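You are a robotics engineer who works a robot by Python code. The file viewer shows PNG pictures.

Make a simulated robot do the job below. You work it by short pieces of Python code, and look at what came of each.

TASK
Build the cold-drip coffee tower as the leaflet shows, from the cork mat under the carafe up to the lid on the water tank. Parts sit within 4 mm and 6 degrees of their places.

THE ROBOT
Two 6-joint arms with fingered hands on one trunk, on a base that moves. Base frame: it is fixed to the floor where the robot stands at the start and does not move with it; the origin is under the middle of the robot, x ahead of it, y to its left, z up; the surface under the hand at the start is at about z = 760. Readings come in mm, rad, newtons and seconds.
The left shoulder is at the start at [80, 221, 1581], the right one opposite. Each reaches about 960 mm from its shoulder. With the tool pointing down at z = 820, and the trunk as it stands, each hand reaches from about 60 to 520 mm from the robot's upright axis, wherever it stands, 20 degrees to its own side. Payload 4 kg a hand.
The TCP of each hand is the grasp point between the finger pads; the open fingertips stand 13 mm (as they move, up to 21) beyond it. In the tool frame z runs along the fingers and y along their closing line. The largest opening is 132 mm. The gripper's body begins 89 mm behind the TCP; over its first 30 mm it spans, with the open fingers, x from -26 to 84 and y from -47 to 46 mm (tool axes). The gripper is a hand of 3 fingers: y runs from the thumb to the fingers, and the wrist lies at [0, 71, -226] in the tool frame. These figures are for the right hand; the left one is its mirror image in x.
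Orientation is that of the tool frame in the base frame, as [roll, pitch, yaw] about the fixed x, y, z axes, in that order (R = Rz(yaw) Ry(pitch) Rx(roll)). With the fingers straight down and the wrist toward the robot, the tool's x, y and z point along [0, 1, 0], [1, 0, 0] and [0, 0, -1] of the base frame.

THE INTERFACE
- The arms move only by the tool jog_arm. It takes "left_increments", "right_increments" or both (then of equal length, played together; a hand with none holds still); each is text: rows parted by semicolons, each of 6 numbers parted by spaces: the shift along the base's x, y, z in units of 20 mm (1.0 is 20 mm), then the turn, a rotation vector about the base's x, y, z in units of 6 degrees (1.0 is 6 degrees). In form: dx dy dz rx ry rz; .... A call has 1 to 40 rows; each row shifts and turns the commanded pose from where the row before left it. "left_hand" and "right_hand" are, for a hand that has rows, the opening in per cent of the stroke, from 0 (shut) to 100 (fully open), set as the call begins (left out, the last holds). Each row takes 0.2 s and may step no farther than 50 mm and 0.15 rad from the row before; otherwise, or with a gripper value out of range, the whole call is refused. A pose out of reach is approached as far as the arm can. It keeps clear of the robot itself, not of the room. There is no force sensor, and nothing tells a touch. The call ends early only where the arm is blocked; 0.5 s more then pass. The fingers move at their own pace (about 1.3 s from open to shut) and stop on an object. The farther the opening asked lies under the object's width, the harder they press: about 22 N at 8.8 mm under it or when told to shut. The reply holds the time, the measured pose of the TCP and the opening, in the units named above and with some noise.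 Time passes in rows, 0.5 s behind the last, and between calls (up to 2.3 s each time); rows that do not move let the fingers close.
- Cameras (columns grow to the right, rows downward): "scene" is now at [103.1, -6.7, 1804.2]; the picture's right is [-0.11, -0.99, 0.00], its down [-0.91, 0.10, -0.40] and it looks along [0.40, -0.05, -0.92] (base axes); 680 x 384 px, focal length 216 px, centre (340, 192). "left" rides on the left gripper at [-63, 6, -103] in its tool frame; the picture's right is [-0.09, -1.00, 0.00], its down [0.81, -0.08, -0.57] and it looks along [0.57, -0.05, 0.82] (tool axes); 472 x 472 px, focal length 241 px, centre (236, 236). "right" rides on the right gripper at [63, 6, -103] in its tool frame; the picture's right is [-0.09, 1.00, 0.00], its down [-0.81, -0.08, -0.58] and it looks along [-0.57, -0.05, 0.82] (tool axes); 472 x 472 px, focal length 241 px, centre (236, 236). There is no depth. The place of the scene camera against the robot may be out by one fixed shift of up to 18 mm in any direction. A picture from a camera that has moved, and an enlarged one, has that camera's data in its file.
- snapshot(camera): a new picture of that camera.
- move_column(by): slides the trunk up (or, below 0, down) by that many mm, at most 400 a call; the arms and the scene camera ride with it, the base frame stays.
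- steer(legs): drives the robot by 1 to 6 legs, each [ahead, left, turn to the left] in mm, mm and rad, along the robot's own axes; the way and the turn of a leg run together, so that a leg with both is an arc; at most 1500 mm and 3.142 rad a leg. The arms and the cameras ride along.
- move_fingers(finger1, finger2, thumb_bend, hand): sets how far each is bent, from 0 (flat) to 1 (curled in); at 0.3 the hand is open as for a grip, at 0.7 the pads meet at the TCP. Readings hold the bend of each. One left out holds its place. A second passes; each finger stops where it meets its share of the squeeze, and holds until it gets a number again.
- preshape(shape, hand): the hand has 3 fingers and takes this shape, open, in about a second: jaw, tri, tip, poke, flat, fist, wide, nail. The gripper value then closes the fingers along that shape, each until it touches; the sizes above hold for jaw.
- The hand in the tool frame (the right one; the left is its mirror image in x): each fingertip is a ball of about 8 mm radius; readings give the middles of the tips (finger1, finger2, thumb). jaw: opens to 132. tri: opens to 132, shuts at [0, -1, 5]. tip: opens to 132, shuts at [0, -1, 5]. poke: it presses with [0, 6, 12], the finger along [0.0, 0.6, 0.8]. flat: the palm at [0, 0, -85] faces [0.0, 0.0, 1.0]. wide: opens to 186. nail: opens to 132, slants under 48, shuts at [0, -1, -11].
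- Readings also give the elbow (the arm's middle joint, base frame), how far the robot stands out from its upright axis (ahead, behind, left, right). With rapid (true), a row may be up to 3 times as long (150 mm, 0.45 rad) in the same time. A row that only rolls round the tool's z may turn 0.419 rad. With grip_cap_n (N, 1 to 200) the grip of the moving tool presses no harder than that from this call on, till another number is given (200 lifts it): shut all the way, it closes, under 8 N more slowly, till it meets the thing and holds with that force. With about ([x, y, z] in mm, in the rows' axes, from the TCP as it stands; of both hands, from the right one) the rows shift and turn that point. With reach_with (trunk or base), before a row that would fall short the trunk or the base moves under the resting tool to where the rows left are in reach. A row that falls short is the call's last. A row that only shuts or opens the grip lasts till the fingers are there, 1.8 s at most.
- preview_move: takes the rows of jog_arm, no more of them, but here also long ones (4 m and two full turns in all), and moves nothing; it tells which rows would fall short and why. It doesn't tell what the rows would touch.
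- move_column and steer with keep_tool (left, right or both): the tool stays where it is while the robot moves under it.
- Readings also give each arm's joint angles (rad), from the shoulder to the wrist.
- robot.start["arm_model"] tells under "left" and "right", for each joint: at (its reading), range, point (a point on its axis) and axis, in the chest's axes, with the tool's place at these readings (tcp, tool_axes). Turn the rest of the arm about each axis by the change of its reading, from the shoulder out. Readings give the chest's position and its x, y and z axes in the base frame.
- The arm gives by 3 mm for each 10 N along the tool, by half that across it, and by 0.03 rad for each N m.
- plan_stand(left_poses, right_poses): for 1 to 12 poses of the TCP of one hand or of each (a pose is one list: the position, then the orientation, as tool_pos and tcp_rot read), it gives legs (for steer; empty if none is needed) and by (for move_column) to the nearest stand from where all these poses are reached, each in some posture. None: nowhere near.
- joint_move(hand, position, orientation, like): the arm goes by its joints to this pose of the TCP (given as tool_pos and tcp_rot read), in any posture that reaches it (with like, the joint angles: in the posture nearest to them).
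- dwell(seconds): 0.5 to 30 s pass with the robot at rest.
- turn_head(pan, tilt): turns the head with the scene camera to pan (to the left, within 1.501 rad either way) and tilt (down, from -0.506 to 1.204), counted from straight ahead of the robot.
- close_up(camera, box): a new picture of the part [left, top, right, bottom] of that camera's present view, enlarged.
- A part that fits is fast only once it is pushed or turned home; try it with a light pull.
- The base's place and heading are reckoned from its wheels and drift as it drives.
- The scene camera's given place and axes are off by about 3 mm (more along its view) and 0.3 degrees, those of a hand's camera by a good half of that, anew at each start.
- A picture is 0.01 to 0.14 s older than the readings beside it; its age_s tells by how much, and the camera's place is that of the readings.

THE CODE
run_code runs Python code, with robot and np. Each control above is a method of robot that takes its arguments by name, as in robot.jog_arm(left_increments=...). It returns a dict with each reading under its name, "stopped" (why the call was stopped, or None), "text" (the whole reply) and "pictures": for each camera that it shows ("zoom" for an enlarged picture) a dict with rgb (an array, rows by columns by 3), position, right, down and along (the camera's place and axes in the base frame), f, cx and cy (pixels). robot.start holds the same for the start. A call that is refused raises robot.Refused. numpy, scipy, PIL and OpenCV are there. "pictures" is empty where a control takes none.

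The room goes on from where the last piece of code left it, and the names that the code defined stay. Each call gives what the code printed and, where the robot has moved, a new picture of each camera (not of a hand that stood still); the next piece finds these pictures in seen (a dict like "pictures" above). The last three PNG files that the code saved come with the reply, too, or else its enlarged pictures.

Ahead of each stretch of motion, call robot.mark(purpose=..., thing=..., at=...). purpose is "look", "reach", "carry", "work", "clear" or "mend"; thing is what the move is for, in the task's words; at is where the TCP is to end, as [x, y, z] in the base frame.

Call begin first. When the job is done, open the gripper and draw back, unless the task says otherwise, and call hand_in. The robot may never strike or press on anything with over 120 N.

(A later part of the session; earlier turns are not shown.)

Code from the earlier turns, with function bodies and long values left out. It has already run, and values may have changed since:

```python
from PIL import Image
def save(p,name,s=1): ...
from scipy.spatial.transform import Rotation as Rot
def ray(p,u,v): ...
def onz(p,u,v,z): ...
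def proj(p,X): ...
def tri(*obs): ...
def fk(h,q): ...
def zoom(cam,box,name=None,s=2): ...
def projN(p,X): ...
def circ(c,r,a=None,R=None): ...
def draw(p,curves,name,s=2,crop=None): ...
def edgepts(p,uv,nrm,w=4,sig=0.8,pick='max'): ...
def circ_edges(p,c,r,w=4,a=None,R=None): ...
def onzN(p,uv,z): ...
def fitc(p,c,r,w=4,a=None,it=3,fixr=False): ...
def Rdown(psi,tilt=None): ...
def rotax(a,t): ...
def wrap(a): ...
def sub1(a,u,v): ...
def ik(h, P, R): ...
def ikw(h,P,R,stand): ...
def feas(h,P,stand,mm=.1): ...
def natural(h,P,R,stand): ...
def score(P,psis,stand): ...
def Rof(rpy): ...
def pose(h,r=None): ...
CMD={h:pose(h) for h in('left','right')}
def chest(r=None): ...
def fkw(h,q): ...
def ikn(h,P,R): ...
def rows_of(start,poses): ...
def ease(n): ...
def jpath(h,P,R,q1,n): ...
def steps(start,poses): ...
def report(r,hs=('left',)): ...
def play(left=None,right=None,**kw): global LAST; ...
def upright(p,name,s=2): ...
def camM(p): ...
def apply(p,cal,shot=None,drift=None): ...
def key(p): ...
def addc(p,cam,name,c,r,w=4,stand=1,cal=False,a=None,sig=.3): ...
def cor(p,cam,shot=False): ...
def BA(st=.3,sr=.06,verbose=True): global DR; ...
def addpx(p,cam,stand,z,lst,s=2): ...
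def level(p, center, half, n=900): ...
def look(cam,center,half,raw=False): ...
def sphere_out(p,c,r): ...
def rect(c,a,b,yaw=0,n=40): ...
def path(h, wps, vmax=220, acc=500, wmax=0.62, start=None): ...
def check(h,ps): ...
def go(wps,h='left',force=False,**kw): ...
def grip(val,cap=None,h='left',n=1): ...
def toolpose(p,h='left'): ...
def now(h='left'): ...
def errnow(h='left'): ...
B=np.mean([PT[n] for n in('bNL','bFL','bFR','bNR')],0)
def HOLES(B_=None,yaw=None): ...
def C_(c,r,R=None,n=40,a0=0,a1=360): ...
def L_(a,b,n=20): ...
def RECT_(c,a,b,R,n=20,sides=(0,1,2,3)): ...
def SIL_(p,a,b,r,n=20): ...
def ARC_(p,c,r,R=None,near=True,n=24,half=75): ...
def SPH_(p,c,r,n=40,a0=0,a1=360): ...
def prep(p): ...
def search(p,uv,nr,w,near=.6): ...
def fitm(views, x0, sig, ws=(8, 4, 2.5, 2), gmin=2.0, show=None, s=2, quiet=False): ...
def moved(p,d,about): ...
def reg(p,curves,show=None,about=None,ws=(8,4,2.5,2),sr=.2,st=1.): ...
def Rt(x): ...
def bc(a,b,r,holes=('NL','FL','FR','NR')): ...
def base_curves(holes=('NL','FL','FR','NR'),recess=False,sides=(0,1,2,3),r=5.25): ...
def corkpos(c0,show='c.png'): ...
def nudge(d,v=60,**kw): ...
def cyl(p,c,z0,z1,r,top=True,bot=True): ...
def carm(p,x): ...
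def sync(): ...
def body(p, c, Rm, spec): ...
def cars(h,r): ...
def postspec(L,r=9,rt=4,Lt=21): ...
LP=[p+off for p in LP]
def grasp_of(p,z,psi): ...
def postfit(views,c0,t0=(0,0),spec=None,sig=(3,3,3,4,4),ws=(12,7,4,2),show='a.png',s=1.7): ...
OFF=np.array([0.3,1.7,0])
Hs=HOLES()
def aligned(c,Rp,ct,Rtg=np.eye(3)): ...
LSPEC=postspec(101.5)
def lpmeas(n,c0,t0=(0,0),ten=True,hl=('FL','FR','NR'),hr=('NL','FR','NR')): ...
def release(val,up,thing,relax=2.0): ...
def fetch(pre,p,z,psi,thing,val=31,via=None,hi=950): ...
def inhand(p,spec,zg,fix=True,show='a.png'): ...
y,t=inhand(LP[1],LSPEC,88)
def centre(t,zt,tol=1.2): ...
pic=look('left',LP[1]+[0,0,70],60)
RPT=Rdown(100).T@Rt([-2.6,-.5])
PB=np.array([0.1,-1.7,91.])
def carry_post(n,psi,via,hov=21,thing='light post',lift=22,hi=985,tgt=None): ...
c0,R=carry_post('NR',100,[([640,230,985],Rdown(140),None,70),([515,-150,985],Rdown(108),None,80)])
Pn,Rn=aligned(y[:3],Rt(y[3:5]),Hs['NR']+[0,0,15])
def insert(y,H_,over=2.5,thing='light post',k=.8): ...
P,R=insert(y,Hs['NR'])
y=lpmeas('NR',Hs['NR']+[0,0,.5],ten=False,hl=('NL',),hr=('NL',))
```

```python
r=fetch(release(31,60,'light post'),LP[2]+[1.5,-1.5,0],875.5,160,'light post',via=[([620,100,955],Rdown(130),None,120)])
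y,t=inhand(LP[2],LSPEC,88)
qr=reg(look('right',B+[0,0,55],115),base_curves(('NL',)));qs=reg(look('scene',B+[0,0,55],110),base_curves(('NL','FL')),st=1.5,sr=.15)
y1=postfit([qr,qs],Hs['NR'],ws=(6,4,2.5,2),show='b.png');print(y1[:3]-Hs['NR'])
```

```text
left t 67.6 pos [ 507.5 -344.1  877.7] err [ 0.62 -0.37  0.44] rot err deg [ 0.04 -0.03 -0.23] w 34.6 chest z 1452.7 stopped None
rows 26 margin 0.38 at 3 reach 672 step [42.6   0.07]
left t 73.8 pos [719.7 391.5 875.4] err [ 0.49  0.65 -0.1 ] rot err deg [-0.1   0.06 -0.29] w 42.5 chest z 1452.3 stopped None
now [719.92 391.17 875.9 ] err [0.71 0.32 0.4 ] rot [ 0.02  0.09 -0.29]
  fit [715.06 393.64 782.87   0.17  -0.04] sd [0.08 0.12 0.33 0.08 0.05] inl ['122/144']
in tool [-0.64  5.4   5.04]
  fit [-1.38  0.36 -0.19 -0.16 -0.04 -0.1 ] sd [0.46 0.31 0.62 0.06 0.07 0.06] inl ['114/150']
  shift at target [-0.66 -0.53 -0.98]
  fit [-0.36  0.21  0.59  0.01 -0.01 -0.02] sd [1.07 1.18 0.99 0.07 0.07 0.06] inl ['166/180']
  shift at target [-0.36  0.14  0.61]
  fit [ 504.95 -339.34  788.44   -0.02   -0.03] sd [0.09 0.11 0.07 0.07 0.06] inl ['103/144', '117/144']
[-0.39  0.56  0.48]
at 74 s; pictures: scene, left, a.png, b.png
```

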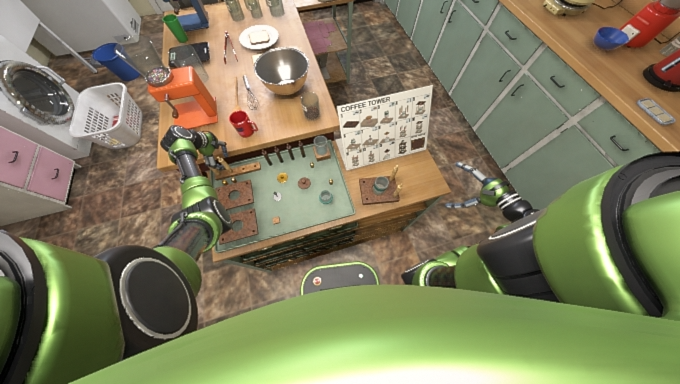

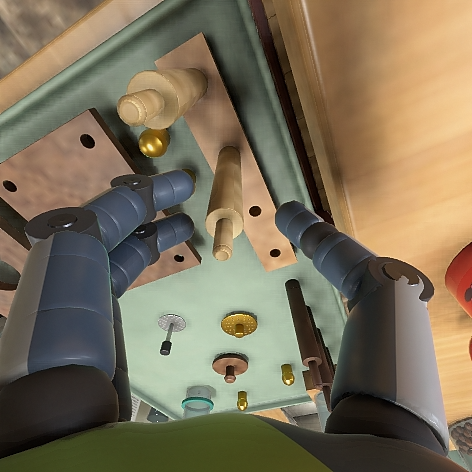

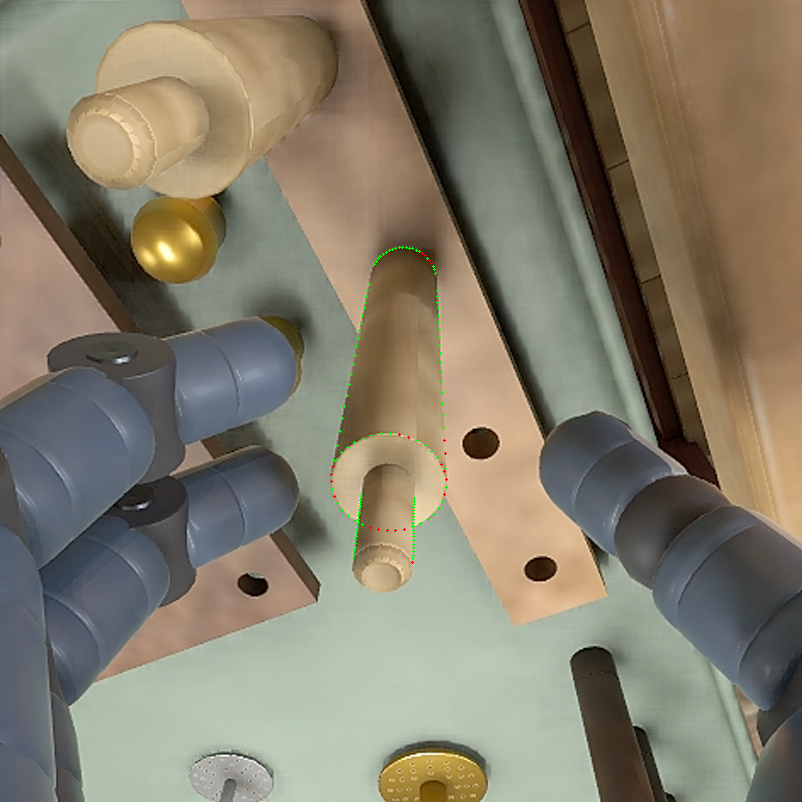

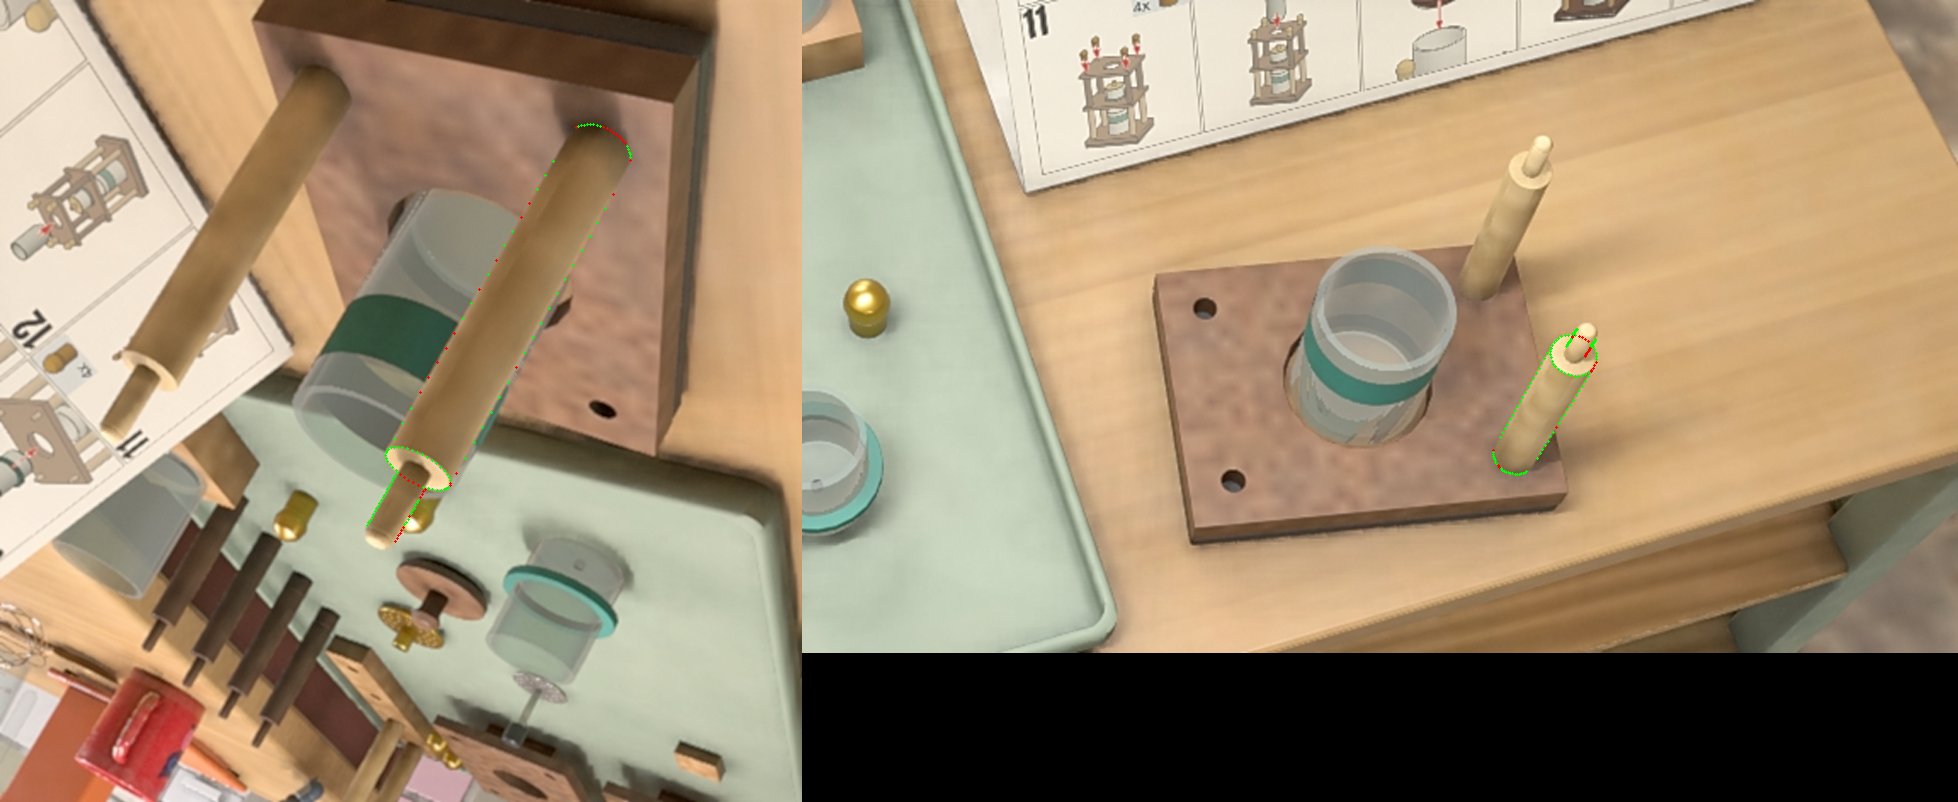

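```python
OFF=np.array([0.3,2.5,0])
centre(t,5.5)
r=grip(0,cap=20);P,R=errnow()
pic=look('left',LP[2]+[0,0,70],60);y=postfit([pic],y[:3],sig=(3,3,.3,3,3));print('in tool',R.T@(y[:3]-P),R.T@(y[:3]+Rt(y[3:5])@[0,0,88]-P))
RPT=Rdown(100).T@Rt([-2.9,-.5]);PB=np.array([0.5,-1.3,90.3])
c0,R=carry_post('FL',100,[([640,290,975],Rdown(147),None,60),([600,-100,965],Rdown(110),None,80)],hi=955)
def lpmeas(n,c0,t0=(0,0),ten=True,hl=('FL','NL'),hr=('NL',),use_r=True):
    H_=Hs[n];vs=[]
    vs.append(reg(look('left',H_*.7+B*.3+[0,0,40],105),base_curves(hl)))
    qs=reg(look('scene',B+[0,0,55],110),base_curves(('NL','FL')),st=1.5,sr=.15);vs.append(qs)
    qr=reg(look('right',H_*.5+B*.5+[0,0,55],115),base_curves(hr));vs.append(qr)
    y=postfit(vs,c0,t0,spec=LSPEC,ws=(8,4,2.5,2),s=1.2);print('bottom - hole',y[:3]-H_,'tilt',y[3:5])
    ims=[]
    for cam,qq in(('right',qr),('scene',qs),('left',vs[0])):
        p=look(cam,H_+[0,0,12],30);p=moved(p,qq['d'],p['position'])
        q=level(p,H_+[0,0,12],30,500);draw(q,[circ(H_,5.25),circ(y[:3],9)],'b.png',1);ims.append(np.array(Image.open('b.png')))
    Image.fromarray(np.concatenate(ims,1)).save('b.png');return y
y=lpmeas('FL',c0);P,R=now();print('tool',R.T@(y[:3]-P))
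```

```text
rows 1 margin 0.83 at 0 reach 670 step [3.09 0.  ]
left t 74.4 pos [716.8 391.4 876.7] err [-0.01 -1.33  0.73] rot err deg [-0.1   0.06 -0.29] w 42.5 chest z 1452.3 stopped None
left t 76.2 pos [716.8 391.8 876.5] err [-0.01 -0.93  0.53] rot err deg [-0.1   0.06 -0.29] w 9.4 chest z 1452.3 stopped None
tips [[-11.5, 12.4, 5.7], [13.4, 8.9, 5.2], [0.2, -15.6, 3.9]] [0.67, 0.69, 0.66]
now [717.36 391.27 877.05] err [ 0.55 -1.46  1.08] rot [-0.1   0.15 -0.35]
  fit [716.65 392.63 783.1   -0.03  -0.13] sd [0.08 0.1  0.22 0.07 0.05] inl ['124/144']
in tool [-1.27  0.97 93.95] [-1.03  1.33  5.95]
rows 21 margin 0.48 at 7 reach 666 step [43.82  0.1 ]
left t 81.5 pos [ 592.7 -220.4  901.1] err [ 0.87 -0.31  1.89] rot err deg [0.08 0.26 0.18] w 9.1 chest z 1452.0 stopped None
now [ 592.91 -219.98  899.67] err [1.07 0.11 0.46] rot [0.04 0.24 0.21]
  fit [ 0.4  -0.4   0.29  0.01  0.03  0.03] sd [0.51 0.56 0.45 0.13 0.13 0.09] inl ['103/180']
  shift at target [ 0.33 -0.42  0.33]
  fit [-0.58  0.28  0.73 -0.01 -0.01 -0.01] sd [1.08 1.17 0.97 0.07 0.07 0.06] inl ['156/180']
  shift at target [-0.45  0.15  0.83]
  fit [-2.43  0.18 -0.02 -0.25 -0.02  0.02] sd [0.46 0.39 0.76 0.06 0.1  0.07] inl ['86/150']
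  shift at target [-2.5  -0.74 -1.39]
  fit [ 593.17 -218.68  809.27   -1.25    1.13] sd [0.1  0.08 0.1  0.05 0.07] inl ['110/144', '112/144', '75/144']
bottom - hole [ 2.39 -1.8  21.31] tilt [-1.25  1.13]
tool [-0.84 -3.55 90.33]
at 81 s; pictures: scene, left, a.png, b.png
```

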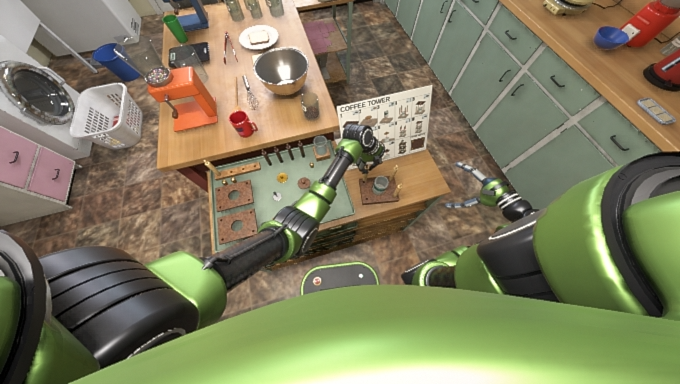

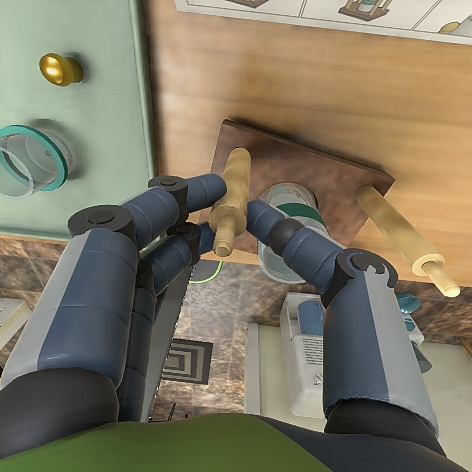

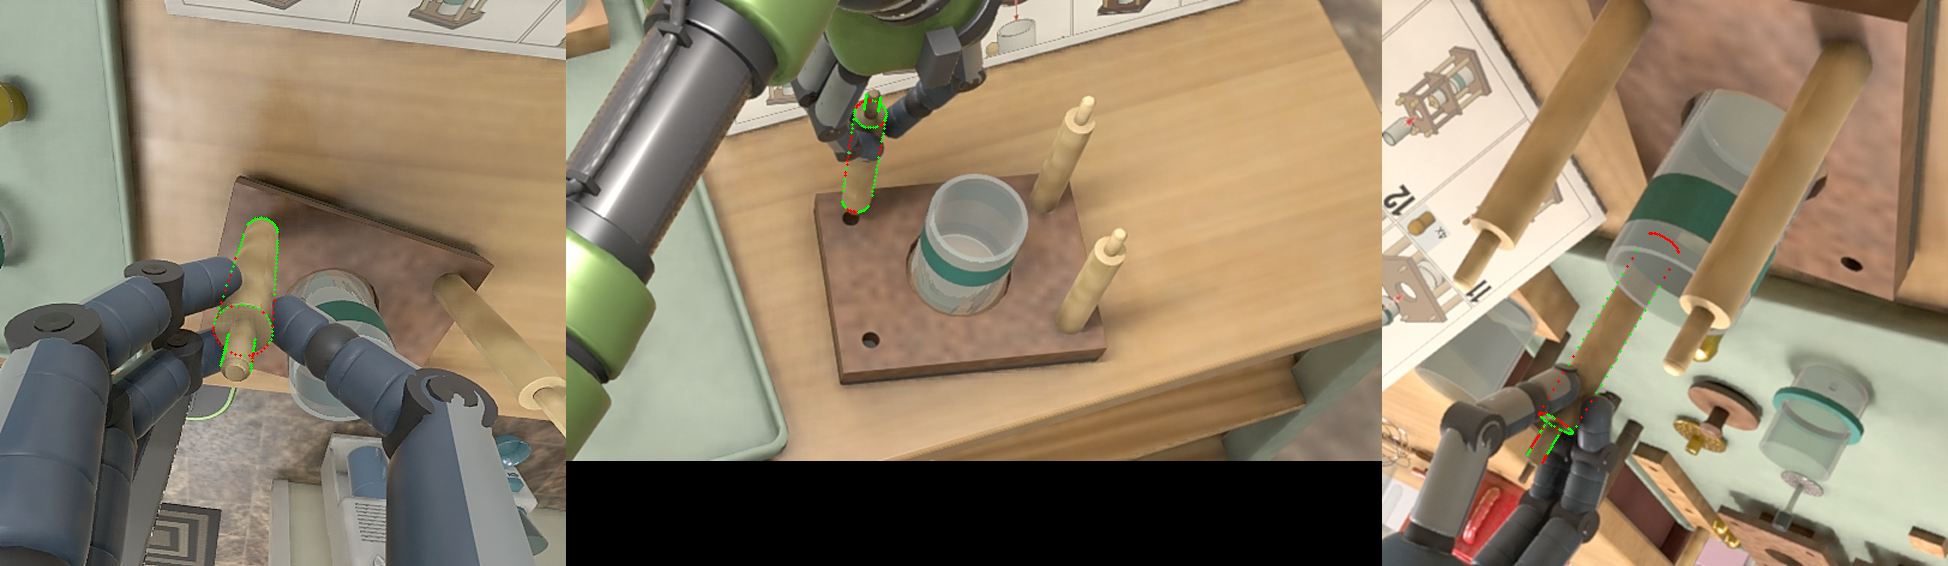

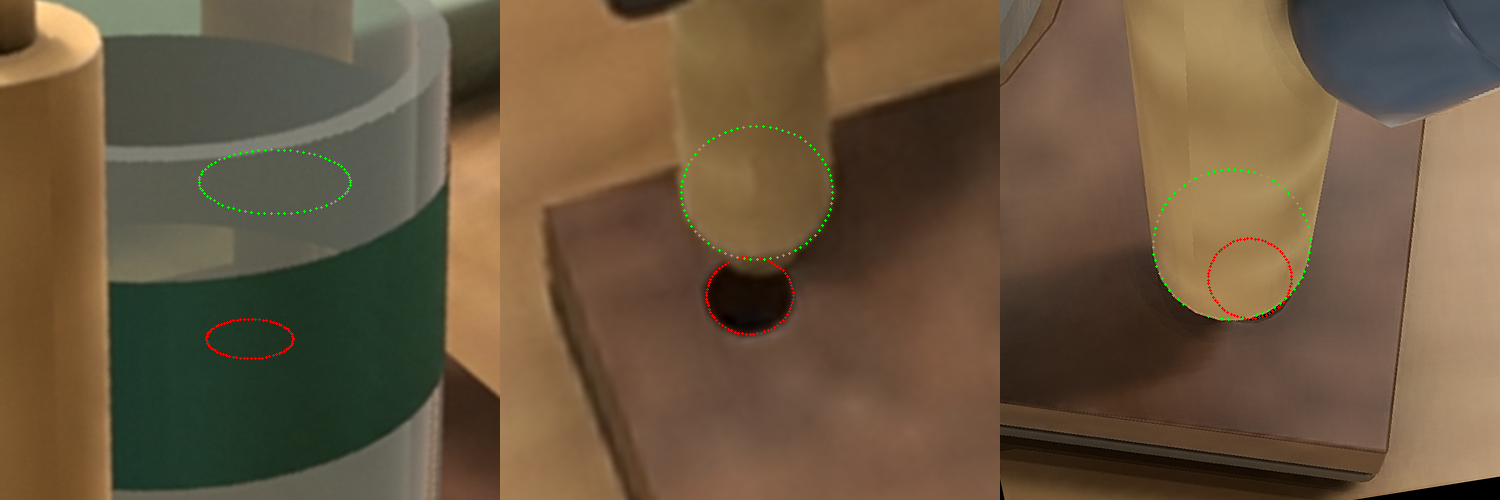

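```python
Pn,Rn=aligned(y[:3],Rt(y[3:5]),Hs['FL']+[0,0,15.3])
r=go([(Pn,Rn,25)]);P,R=errnow()
y=lpmeas('FL',Hs['FL']+[0,0,15])
```

```text
rows 3 margin 0.68 at 2 reach 634 step [2.76 0.01]
left t 82.5 pos [ 586.7 -219.9  893.6] err [-0.96  0.37  0.48] rot err deg [-0.03  0.2  -0.33] w 9.1 chest z 1452.0 stopped None
now [ 588.43 -220.73  893.49] err [ 0.78 -0.46  0.36] rot [ 0.06  0.2  -0.3 ]
  fit [-0.73 -0.19  0.31  0.05  0.1   0.02] sd [0.5  0.56 0.44 0.13 0.13 0.09] inl ['96/180']
  shift at target [-1.09 -0.05  0.44]
  fit [-0.68  0.19  1.08  0.   -0.01  0.  ] sd [1.09 1.17 0.99 0.07 0.07 0.06] inl ['146/180']
  shift at target [-0.5   0.25  1.14]
  fit [-2.49  0.14 -0.01 -0.26 -0.03  0.02] sd [0.45 0.38 0.76 0.06 0.1  0.07] inl ['85/150']
  shift at target [-2.49 -0.81 -1.38]
  fit [ 589.23 -217.01  802.93    0.03    0.01] sd [0.09 0.09 0.09 0.05 0.06] inl ['121/144', '114/144', '70/144']
bottom - hole [-1.55 -0.12 14.97] tilt [0.03 0.01]
at 83 s; pictures: scene, left, a.png, b.png
```

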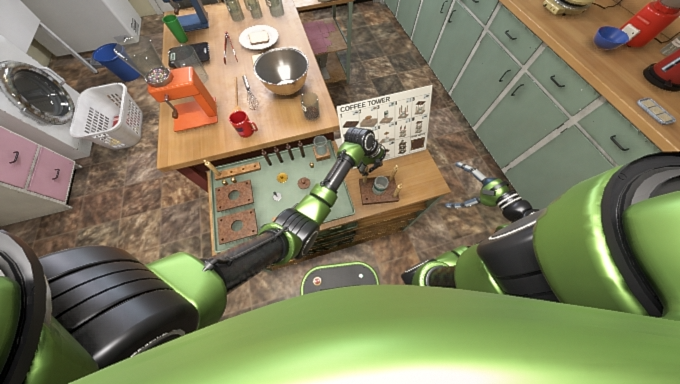

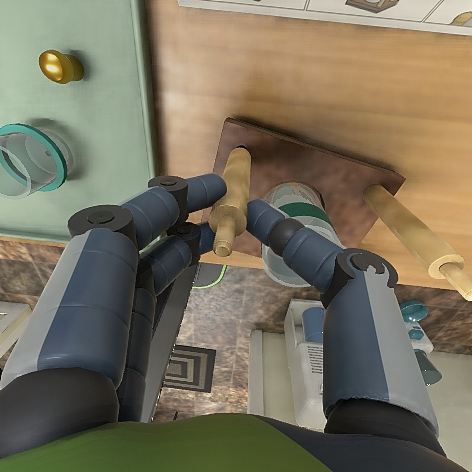

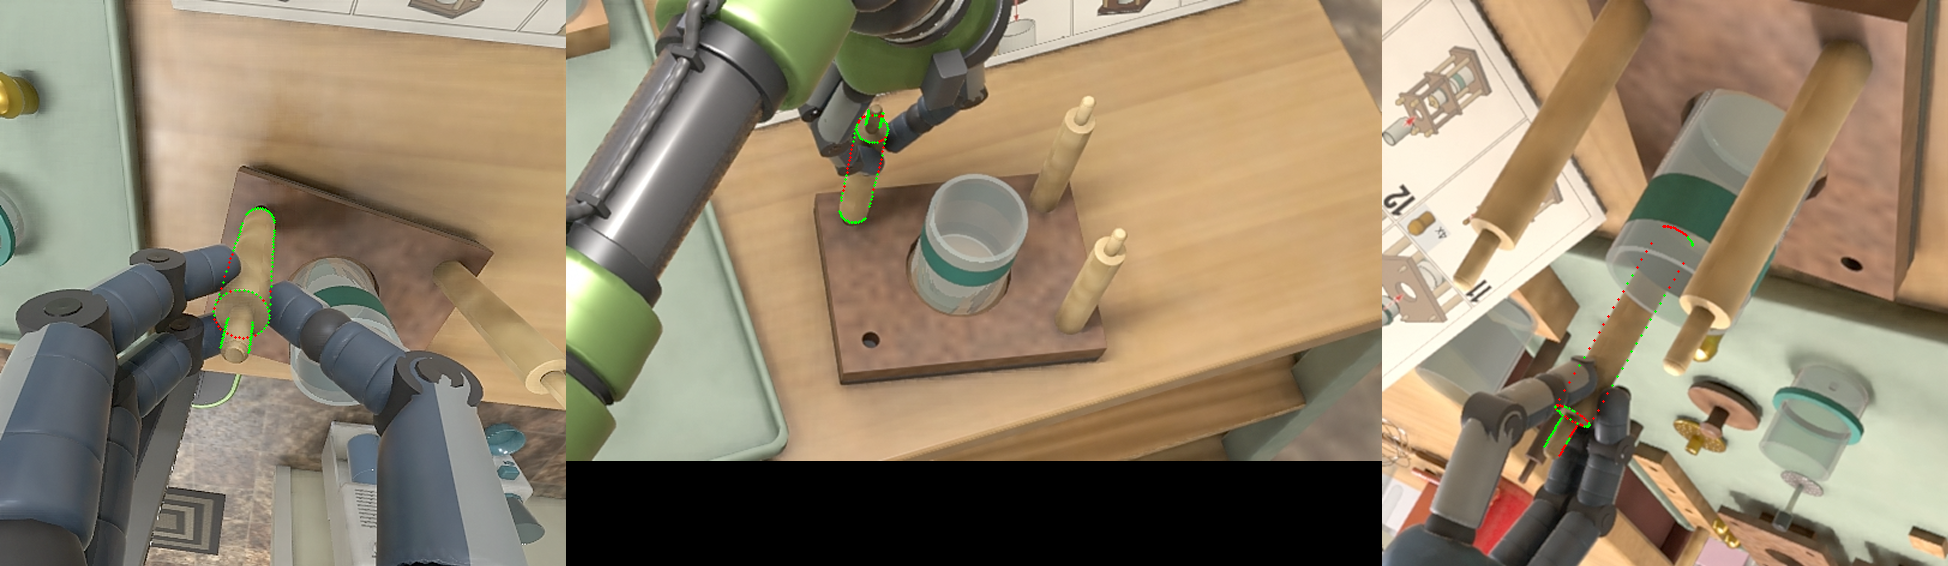

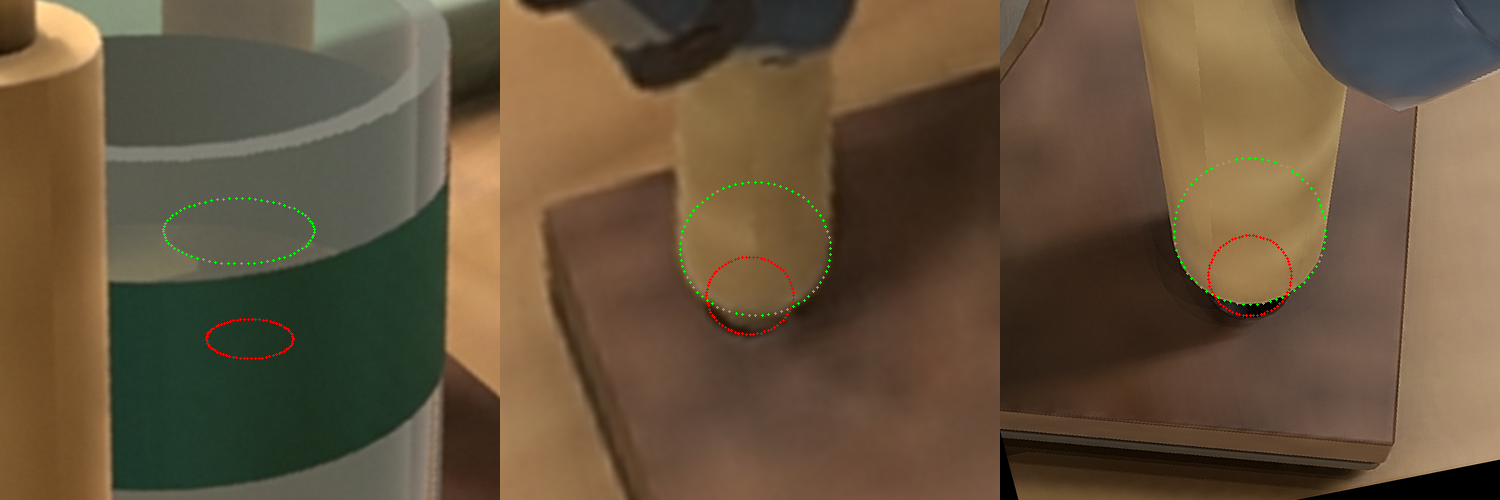

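```python
P,R=insert(y,Hs['FL'],k=.65)
y=lpmeas('FL',Hs['FL']+[0,0,.5]);print('tool',R.T@(y[:3]-P))
```

```text
rows 5 margin 0.69 at 0 reach 644 step [4.76 0.  ]
left t 84.0 pos [ 589.2 -219.9  877.2] err [0.54 0.29 1.54] rot err deg [-0.07  0.13 -0.27] w 9.1 chest z 1452.5 stopped None
now [ 589.32 -220.53  879.39] err [ 0.66 -0.34  3.74] rot [-0.02  0.1  -0.26]
  fit [-0.69 -0.05 -0.34  0.04  0.1  -0.14] sd [0.48 0.53 0.44 0.13 0.13 0.11] inl ['88/180']
  shift at target [-1.21  0.31 -0.2 ]
  fit [-0.6   0.22  0.93 -0.01 -0.01  0.01] sd [1.09 1.18 0.99 0.07 0.07 0.06] inl ['131/180']
  shift at target [-0.46  0.2   1.  ]
  fit [-2.33  0.15 -0.05 -0.25 -0.02  0.03] sd [0.45 0.38 0.76 0.06 0.1  0.06] inl ['89/150']
  shift at target [-2.44 -0.74 -1.41]
  fit [ 590.53 -216.64  788.5     0.05   -0.28] sd [0.15 0.1  0.1  0.06 0.09] inl ['110/144', '108/144', '72/144']
bottom - hole [-0.25  0.24  0.53] tilt [ 0.05 -0.28]
tool [ 0.12 -2.69 90.95]
at 84 s; pictures: scene, left, a.png, b.png
```

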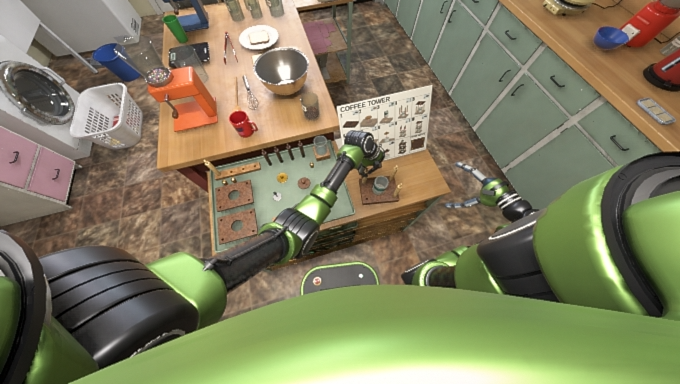

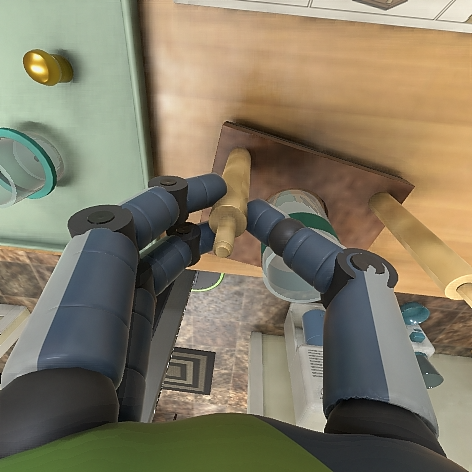

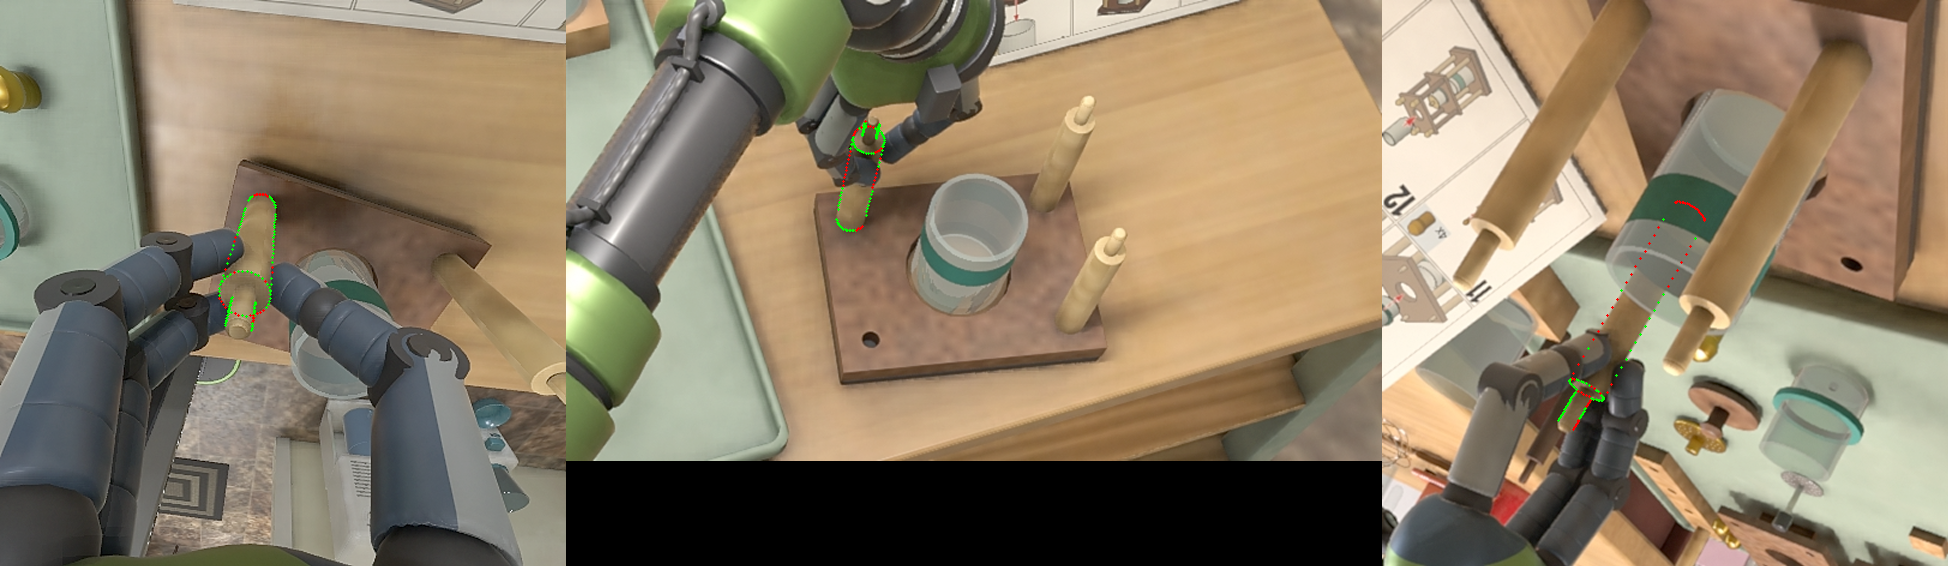

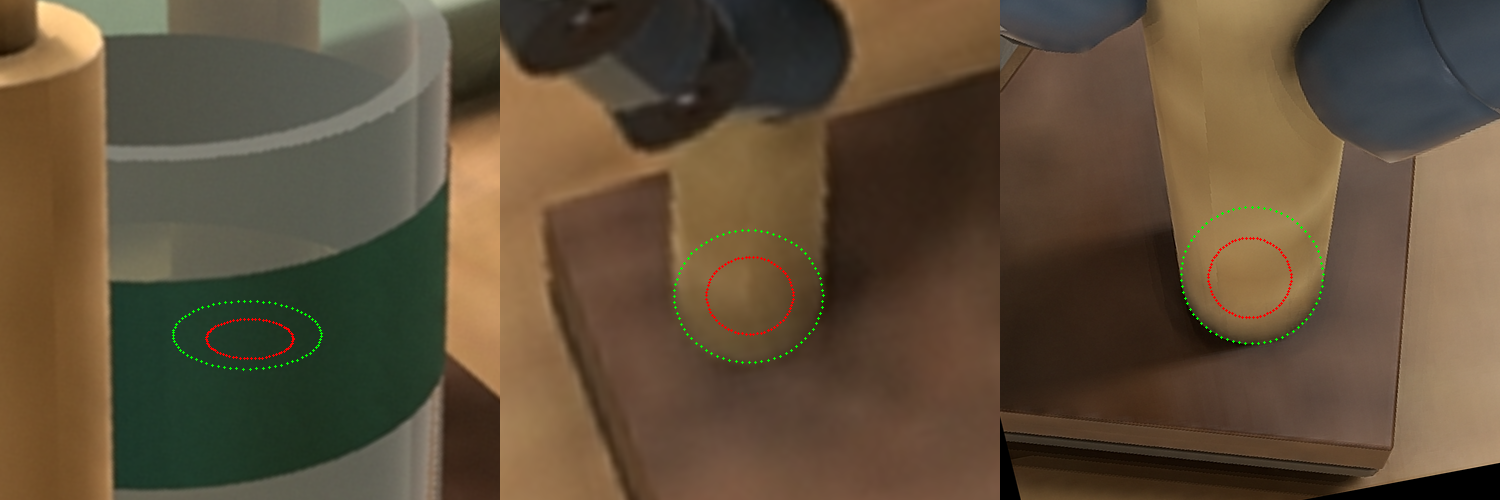

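```python
r=fetch(release(31,60,'light post'),LP[3]+[-.3,.5,0],876,165,'light post',via=[([640,150,955],Rdown(135),None,120)])
y,t=inhand(LP[3],LSPEC,88)
```

```text
left t 85.0 pos [ 587.4 -220.1  877.9] err [-1.26  0.09  0.24] rot err deg [ 0.08  0.27 -0.27] w 34.3 chest z 1451.8 stopped None
rows 24 margin 0.56 at 10 reach 683 step [42.51  0.07]
left t 91.0 pos [708.9 447.5 876.3] err [0.07 0.55 0.3 ] rot err deg [-0.1   0.06 -0.02] w 40.7 chest z 1451.4 stopped None
now [709.82 446.66 877.25] err [ 0.99 -0.29  1.25] rot [-0.03  0.08 -0.11]
  fit [706.62 448.06 783.27   0.09  -0.07] sd [0.08 0.12 0.33 0.08 0.05] inl ['128/144']
in tool [-0.52  3.45  5.98]
at 91 s; pictures: scene, left, a.png
```

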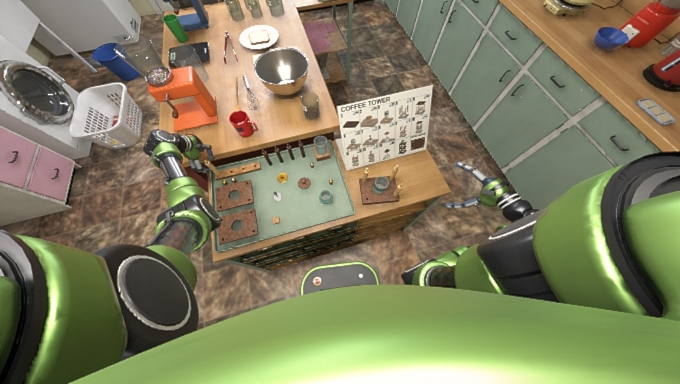

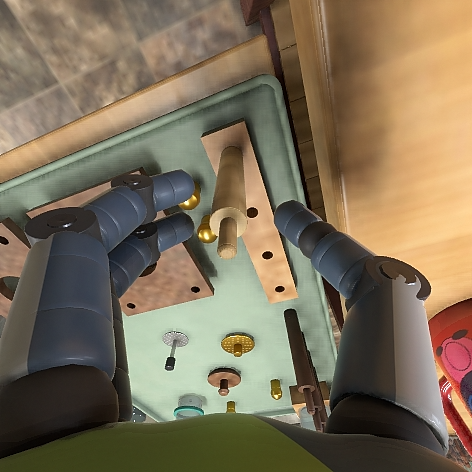

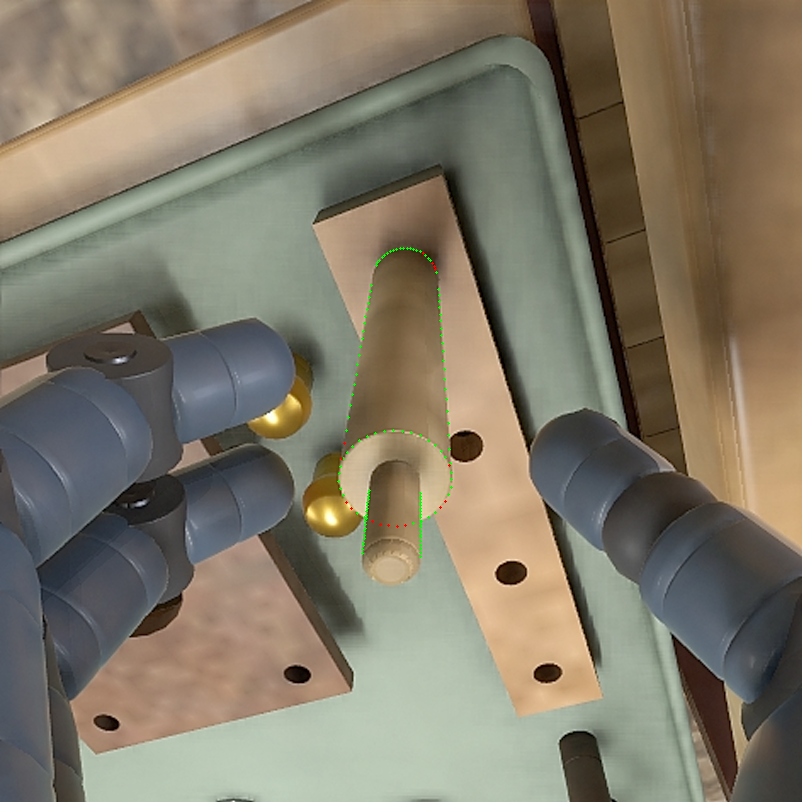

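```python
r=grip(0,cap=20);P,R=errnow()
RPT=Rdown(100).T@Rt([-3.4,-.1]);PB=np.array([0.,-2.2,90.5])
c0,R=carry_post('NL',100,[([630,330,970],Rdown(150),None,60),([530,-60,960],Rdown(112),None,80)],hi=950)
y=lpmeas('NL',c0,hl=('NL',));P,R=now();print('tool',R.T@(y[:3]-P))
```

```text
left t 92.8 pos [709.  447.5 876.2] err [0.17 0.55 0.2 ] rot err deg [-0.07  0.17 -0.02] w 8.0 chest z 1451.4 stopped None
tips [[-11.6, 13.9, 4.4], [11.8, 11.7, 5.3], [0.2, -11.6, 4.0]] [0.67, 0.68, 0.68]
now [709.85 446.77 877.05] err [ 1.02 -0.18  1.05] rot [-0.03  0.11 -0.12]
rows 23 margin 0.46 at 9 reach 678 step [42.56  0.09]
left t 98.6 pos [ 507.7 -219.8  899.5] err [ 1.14 -0.69  0.07] rot err deg [0.15 0.06 0.19] w 7.9 chest z 1452.9 stopped None
now [ 507.81 -219.38  900.59] err [ 1.25 -0.27  1.16] rot [ 0.18  0.22 -0.01]
  fit [-0.6  -0.93 -0.54 -0.07  0.03  0.07] sd [0.6  0.51 0.29 0.12 0.15 0.07] inl ['118/150']
  shift at target [-0.62 -1.22 -0.44]
  fit [-0.36  0.47  0.75  0.01 -0.01 -0.06] sd [1.17 1.2  1.02 0.08 0.07 0.07] inl ['102/180']
  shift at target [-0.39  0.21  0.8 ]
  fit [-2.4   0.22 -0.25 -0.08  0.09 -0.02] sd [0.49 0.47 0.78 0.07 0.11 0.07] inl ['90/150']
  shift at target [-2.64 -0.14 -0.94]
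  fit [ 504.92 -214.95  808.56    0.52    1.75] sd [0.1  0.09 0.08 0.05 0.06] inl ['113/144', '109/144', '79/144']
bottom - hole [-1.86  0.96 20.6 ] tilt [0.52 1.75]
tool [ 2.57 -0.89 92.15]
at 99 s; pictures: scene, left, a.png, b.png
```

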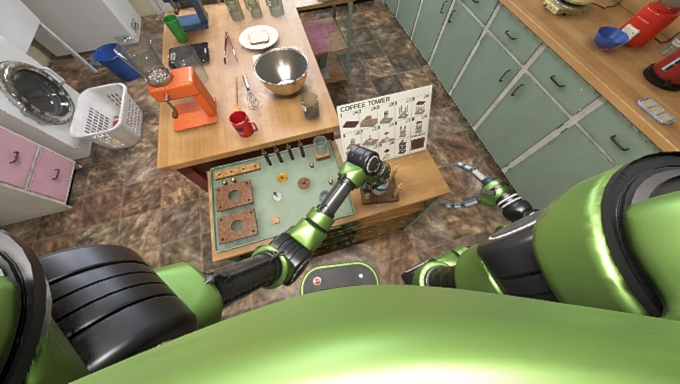

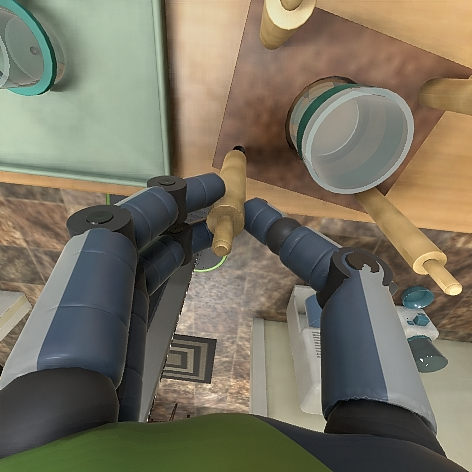

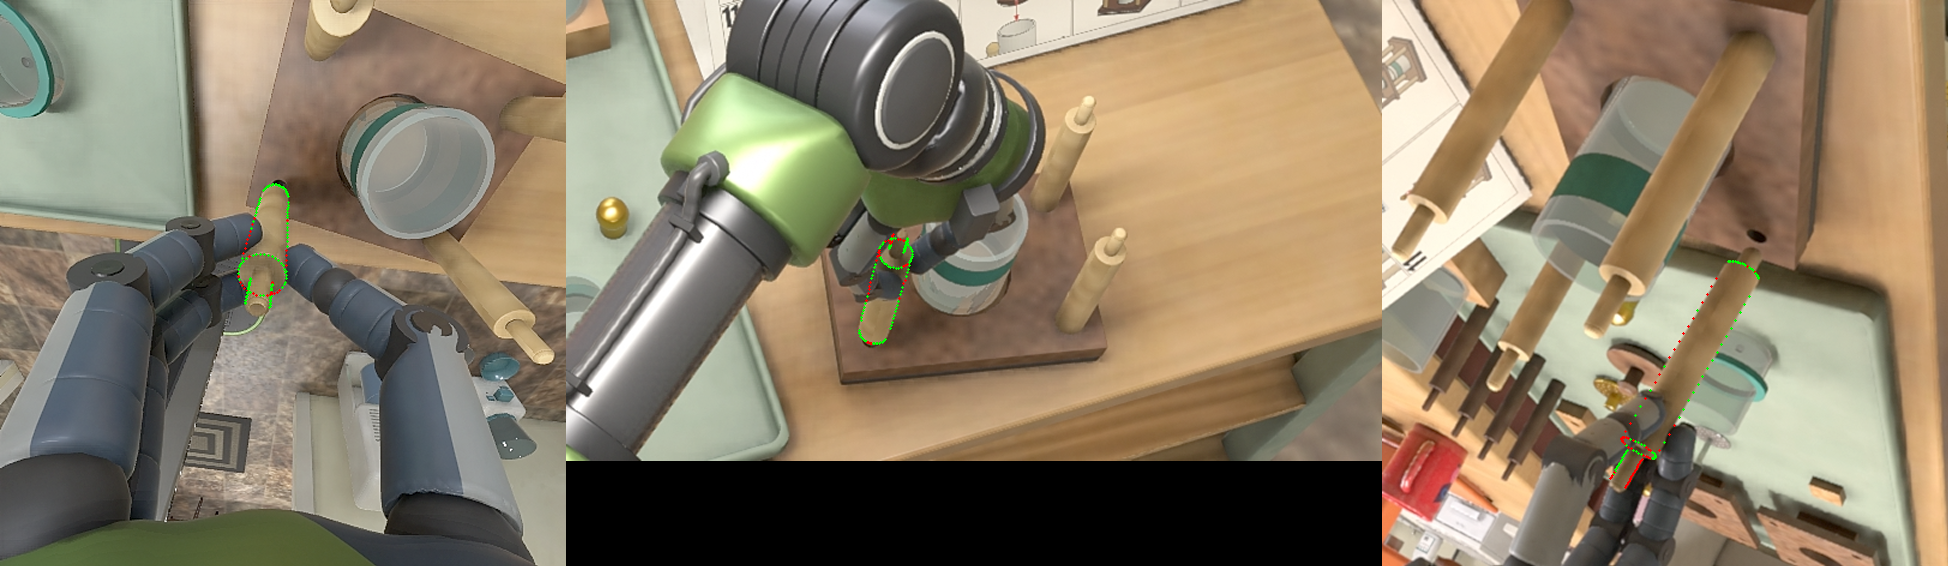

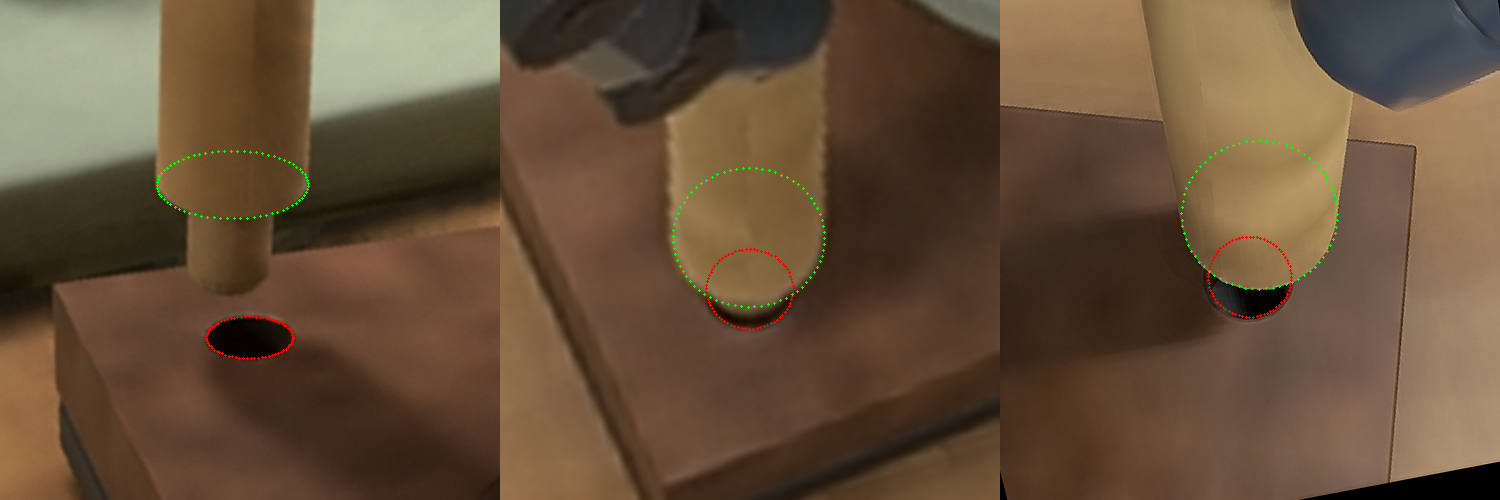

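```python
Pn,Rn=aligned(y[:3],Rt(y[3:5]),Hs['NL']+[0,0,15.3])
r=go([(Pn,Rn,25)]);P,R=errnow()
y=lpmeas('NL',Hs['NL']+[0,0,15],hl=('NL',))
if np.linalg.norm((y[:3]-Hs['NL'])[:2])<1.7 and np.linalg.norm(y[3:5])<1:
    P,R=insert(y,Hs['NL'],k=.7)
    y=lpmeas('NL',Hs['NL']+[0,0,.5],hl=('NL',));print('tool',R.T@(y[:3]-P))
```

```text
rows 3 margin 0.55 at 0 reach 577 step [1.96 0.01]
left t 99.5 pos [ 506.1 -219.   895.2] err [0.48 0.24 0.98] rot err deg [-0.03  0.17  0.06] w 7.9 chest z 1452.9 stopped None
now [ 505.66 -220.25  894.57] err [ 0.05 -1.01  0.36] rot [-0.07 -0.01  0.17]
  fit [-0.38  0.2   0.3  -0.04  0.05 -0.09] sd [0.6  0.51 0.31 0.13 0.15 0.08] inl ['106/150']
  shift at target [-0.69  0.06  0.36]
  fit [-0.4   0.42  1.02  0.01 -0.01 -0.05] sd [1.2  1.2  1.04 0.08 0.08 0.08] inl ['96/180']
  shift at target [-0.46  0.27  1.04]
  fit [-2.39  0.44 -0.26 -0.11  0.09 -0.04] sd [0.5  0.49 0.79 0.07 0.11 0.08] inl ['81/150']
  shift at target [-2.54 -0.1  -1.14]
  fit [ 506.06 -215.67  803.47   -0.27   -0.09] sd [0.1  0.09 0.09 0.06 0.07] inl ['107/144', '102/144', '96/144']
bottom - hole [-0.73  0.24 15.5 ] tilt [-0.27 -0.09]
rows 5 margin 0.56 at 0 reach 587 step [4.74 0.  ]
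left t 101.0 pos [ 507.  -219.1  879.9] err [0.88 0.32 3.69] rot err deg [-0.13  0.09 -0.  ] w 8.0 chest z 1452.5 stopped None
now [ 506.75 -219.48  880.5 ] err [ 0.62 -0.06  4.28] rot [-0.18 -0.01  0.09]
  fit [-0.21 -0.57 -0.89 -0.04  0.   -0.04] sd [0.58 0.48 0.31 0.13 0.15 0.08] inl ['95/150']
  shift at target [-0.26 -0.7  -0.84]
  fit [-0.24  0.5   0.79 -0.   -0.01 -0.03] sd [1.19 1.21 1.06 0.08 0.08 0.08] inl ['89/180']
  shift at target [-0.27  0.28  0.83]
  fit [-2.3   0.32 -0.25 -0.09  0.08 -0.01] sd [0.51 0.49 0.78 0.08 0.11 0.08] inl ['60/150']
  shift at target [-2.56 -0.07 -0.99]
  fit [ 507.22 -215.74  788.66   -0.23    0.06] sd [0.1  0.1  0.09 0.06 0.07] inl ['101/144', '106/144', '68/144']
bottom - hole [0.44 0.17 0.7 ] tilt [-0.23  0.06]
tool [ 2.25 -0.21 91.88]
at 101 s; pictures: scene, left, a.png, b.png
```

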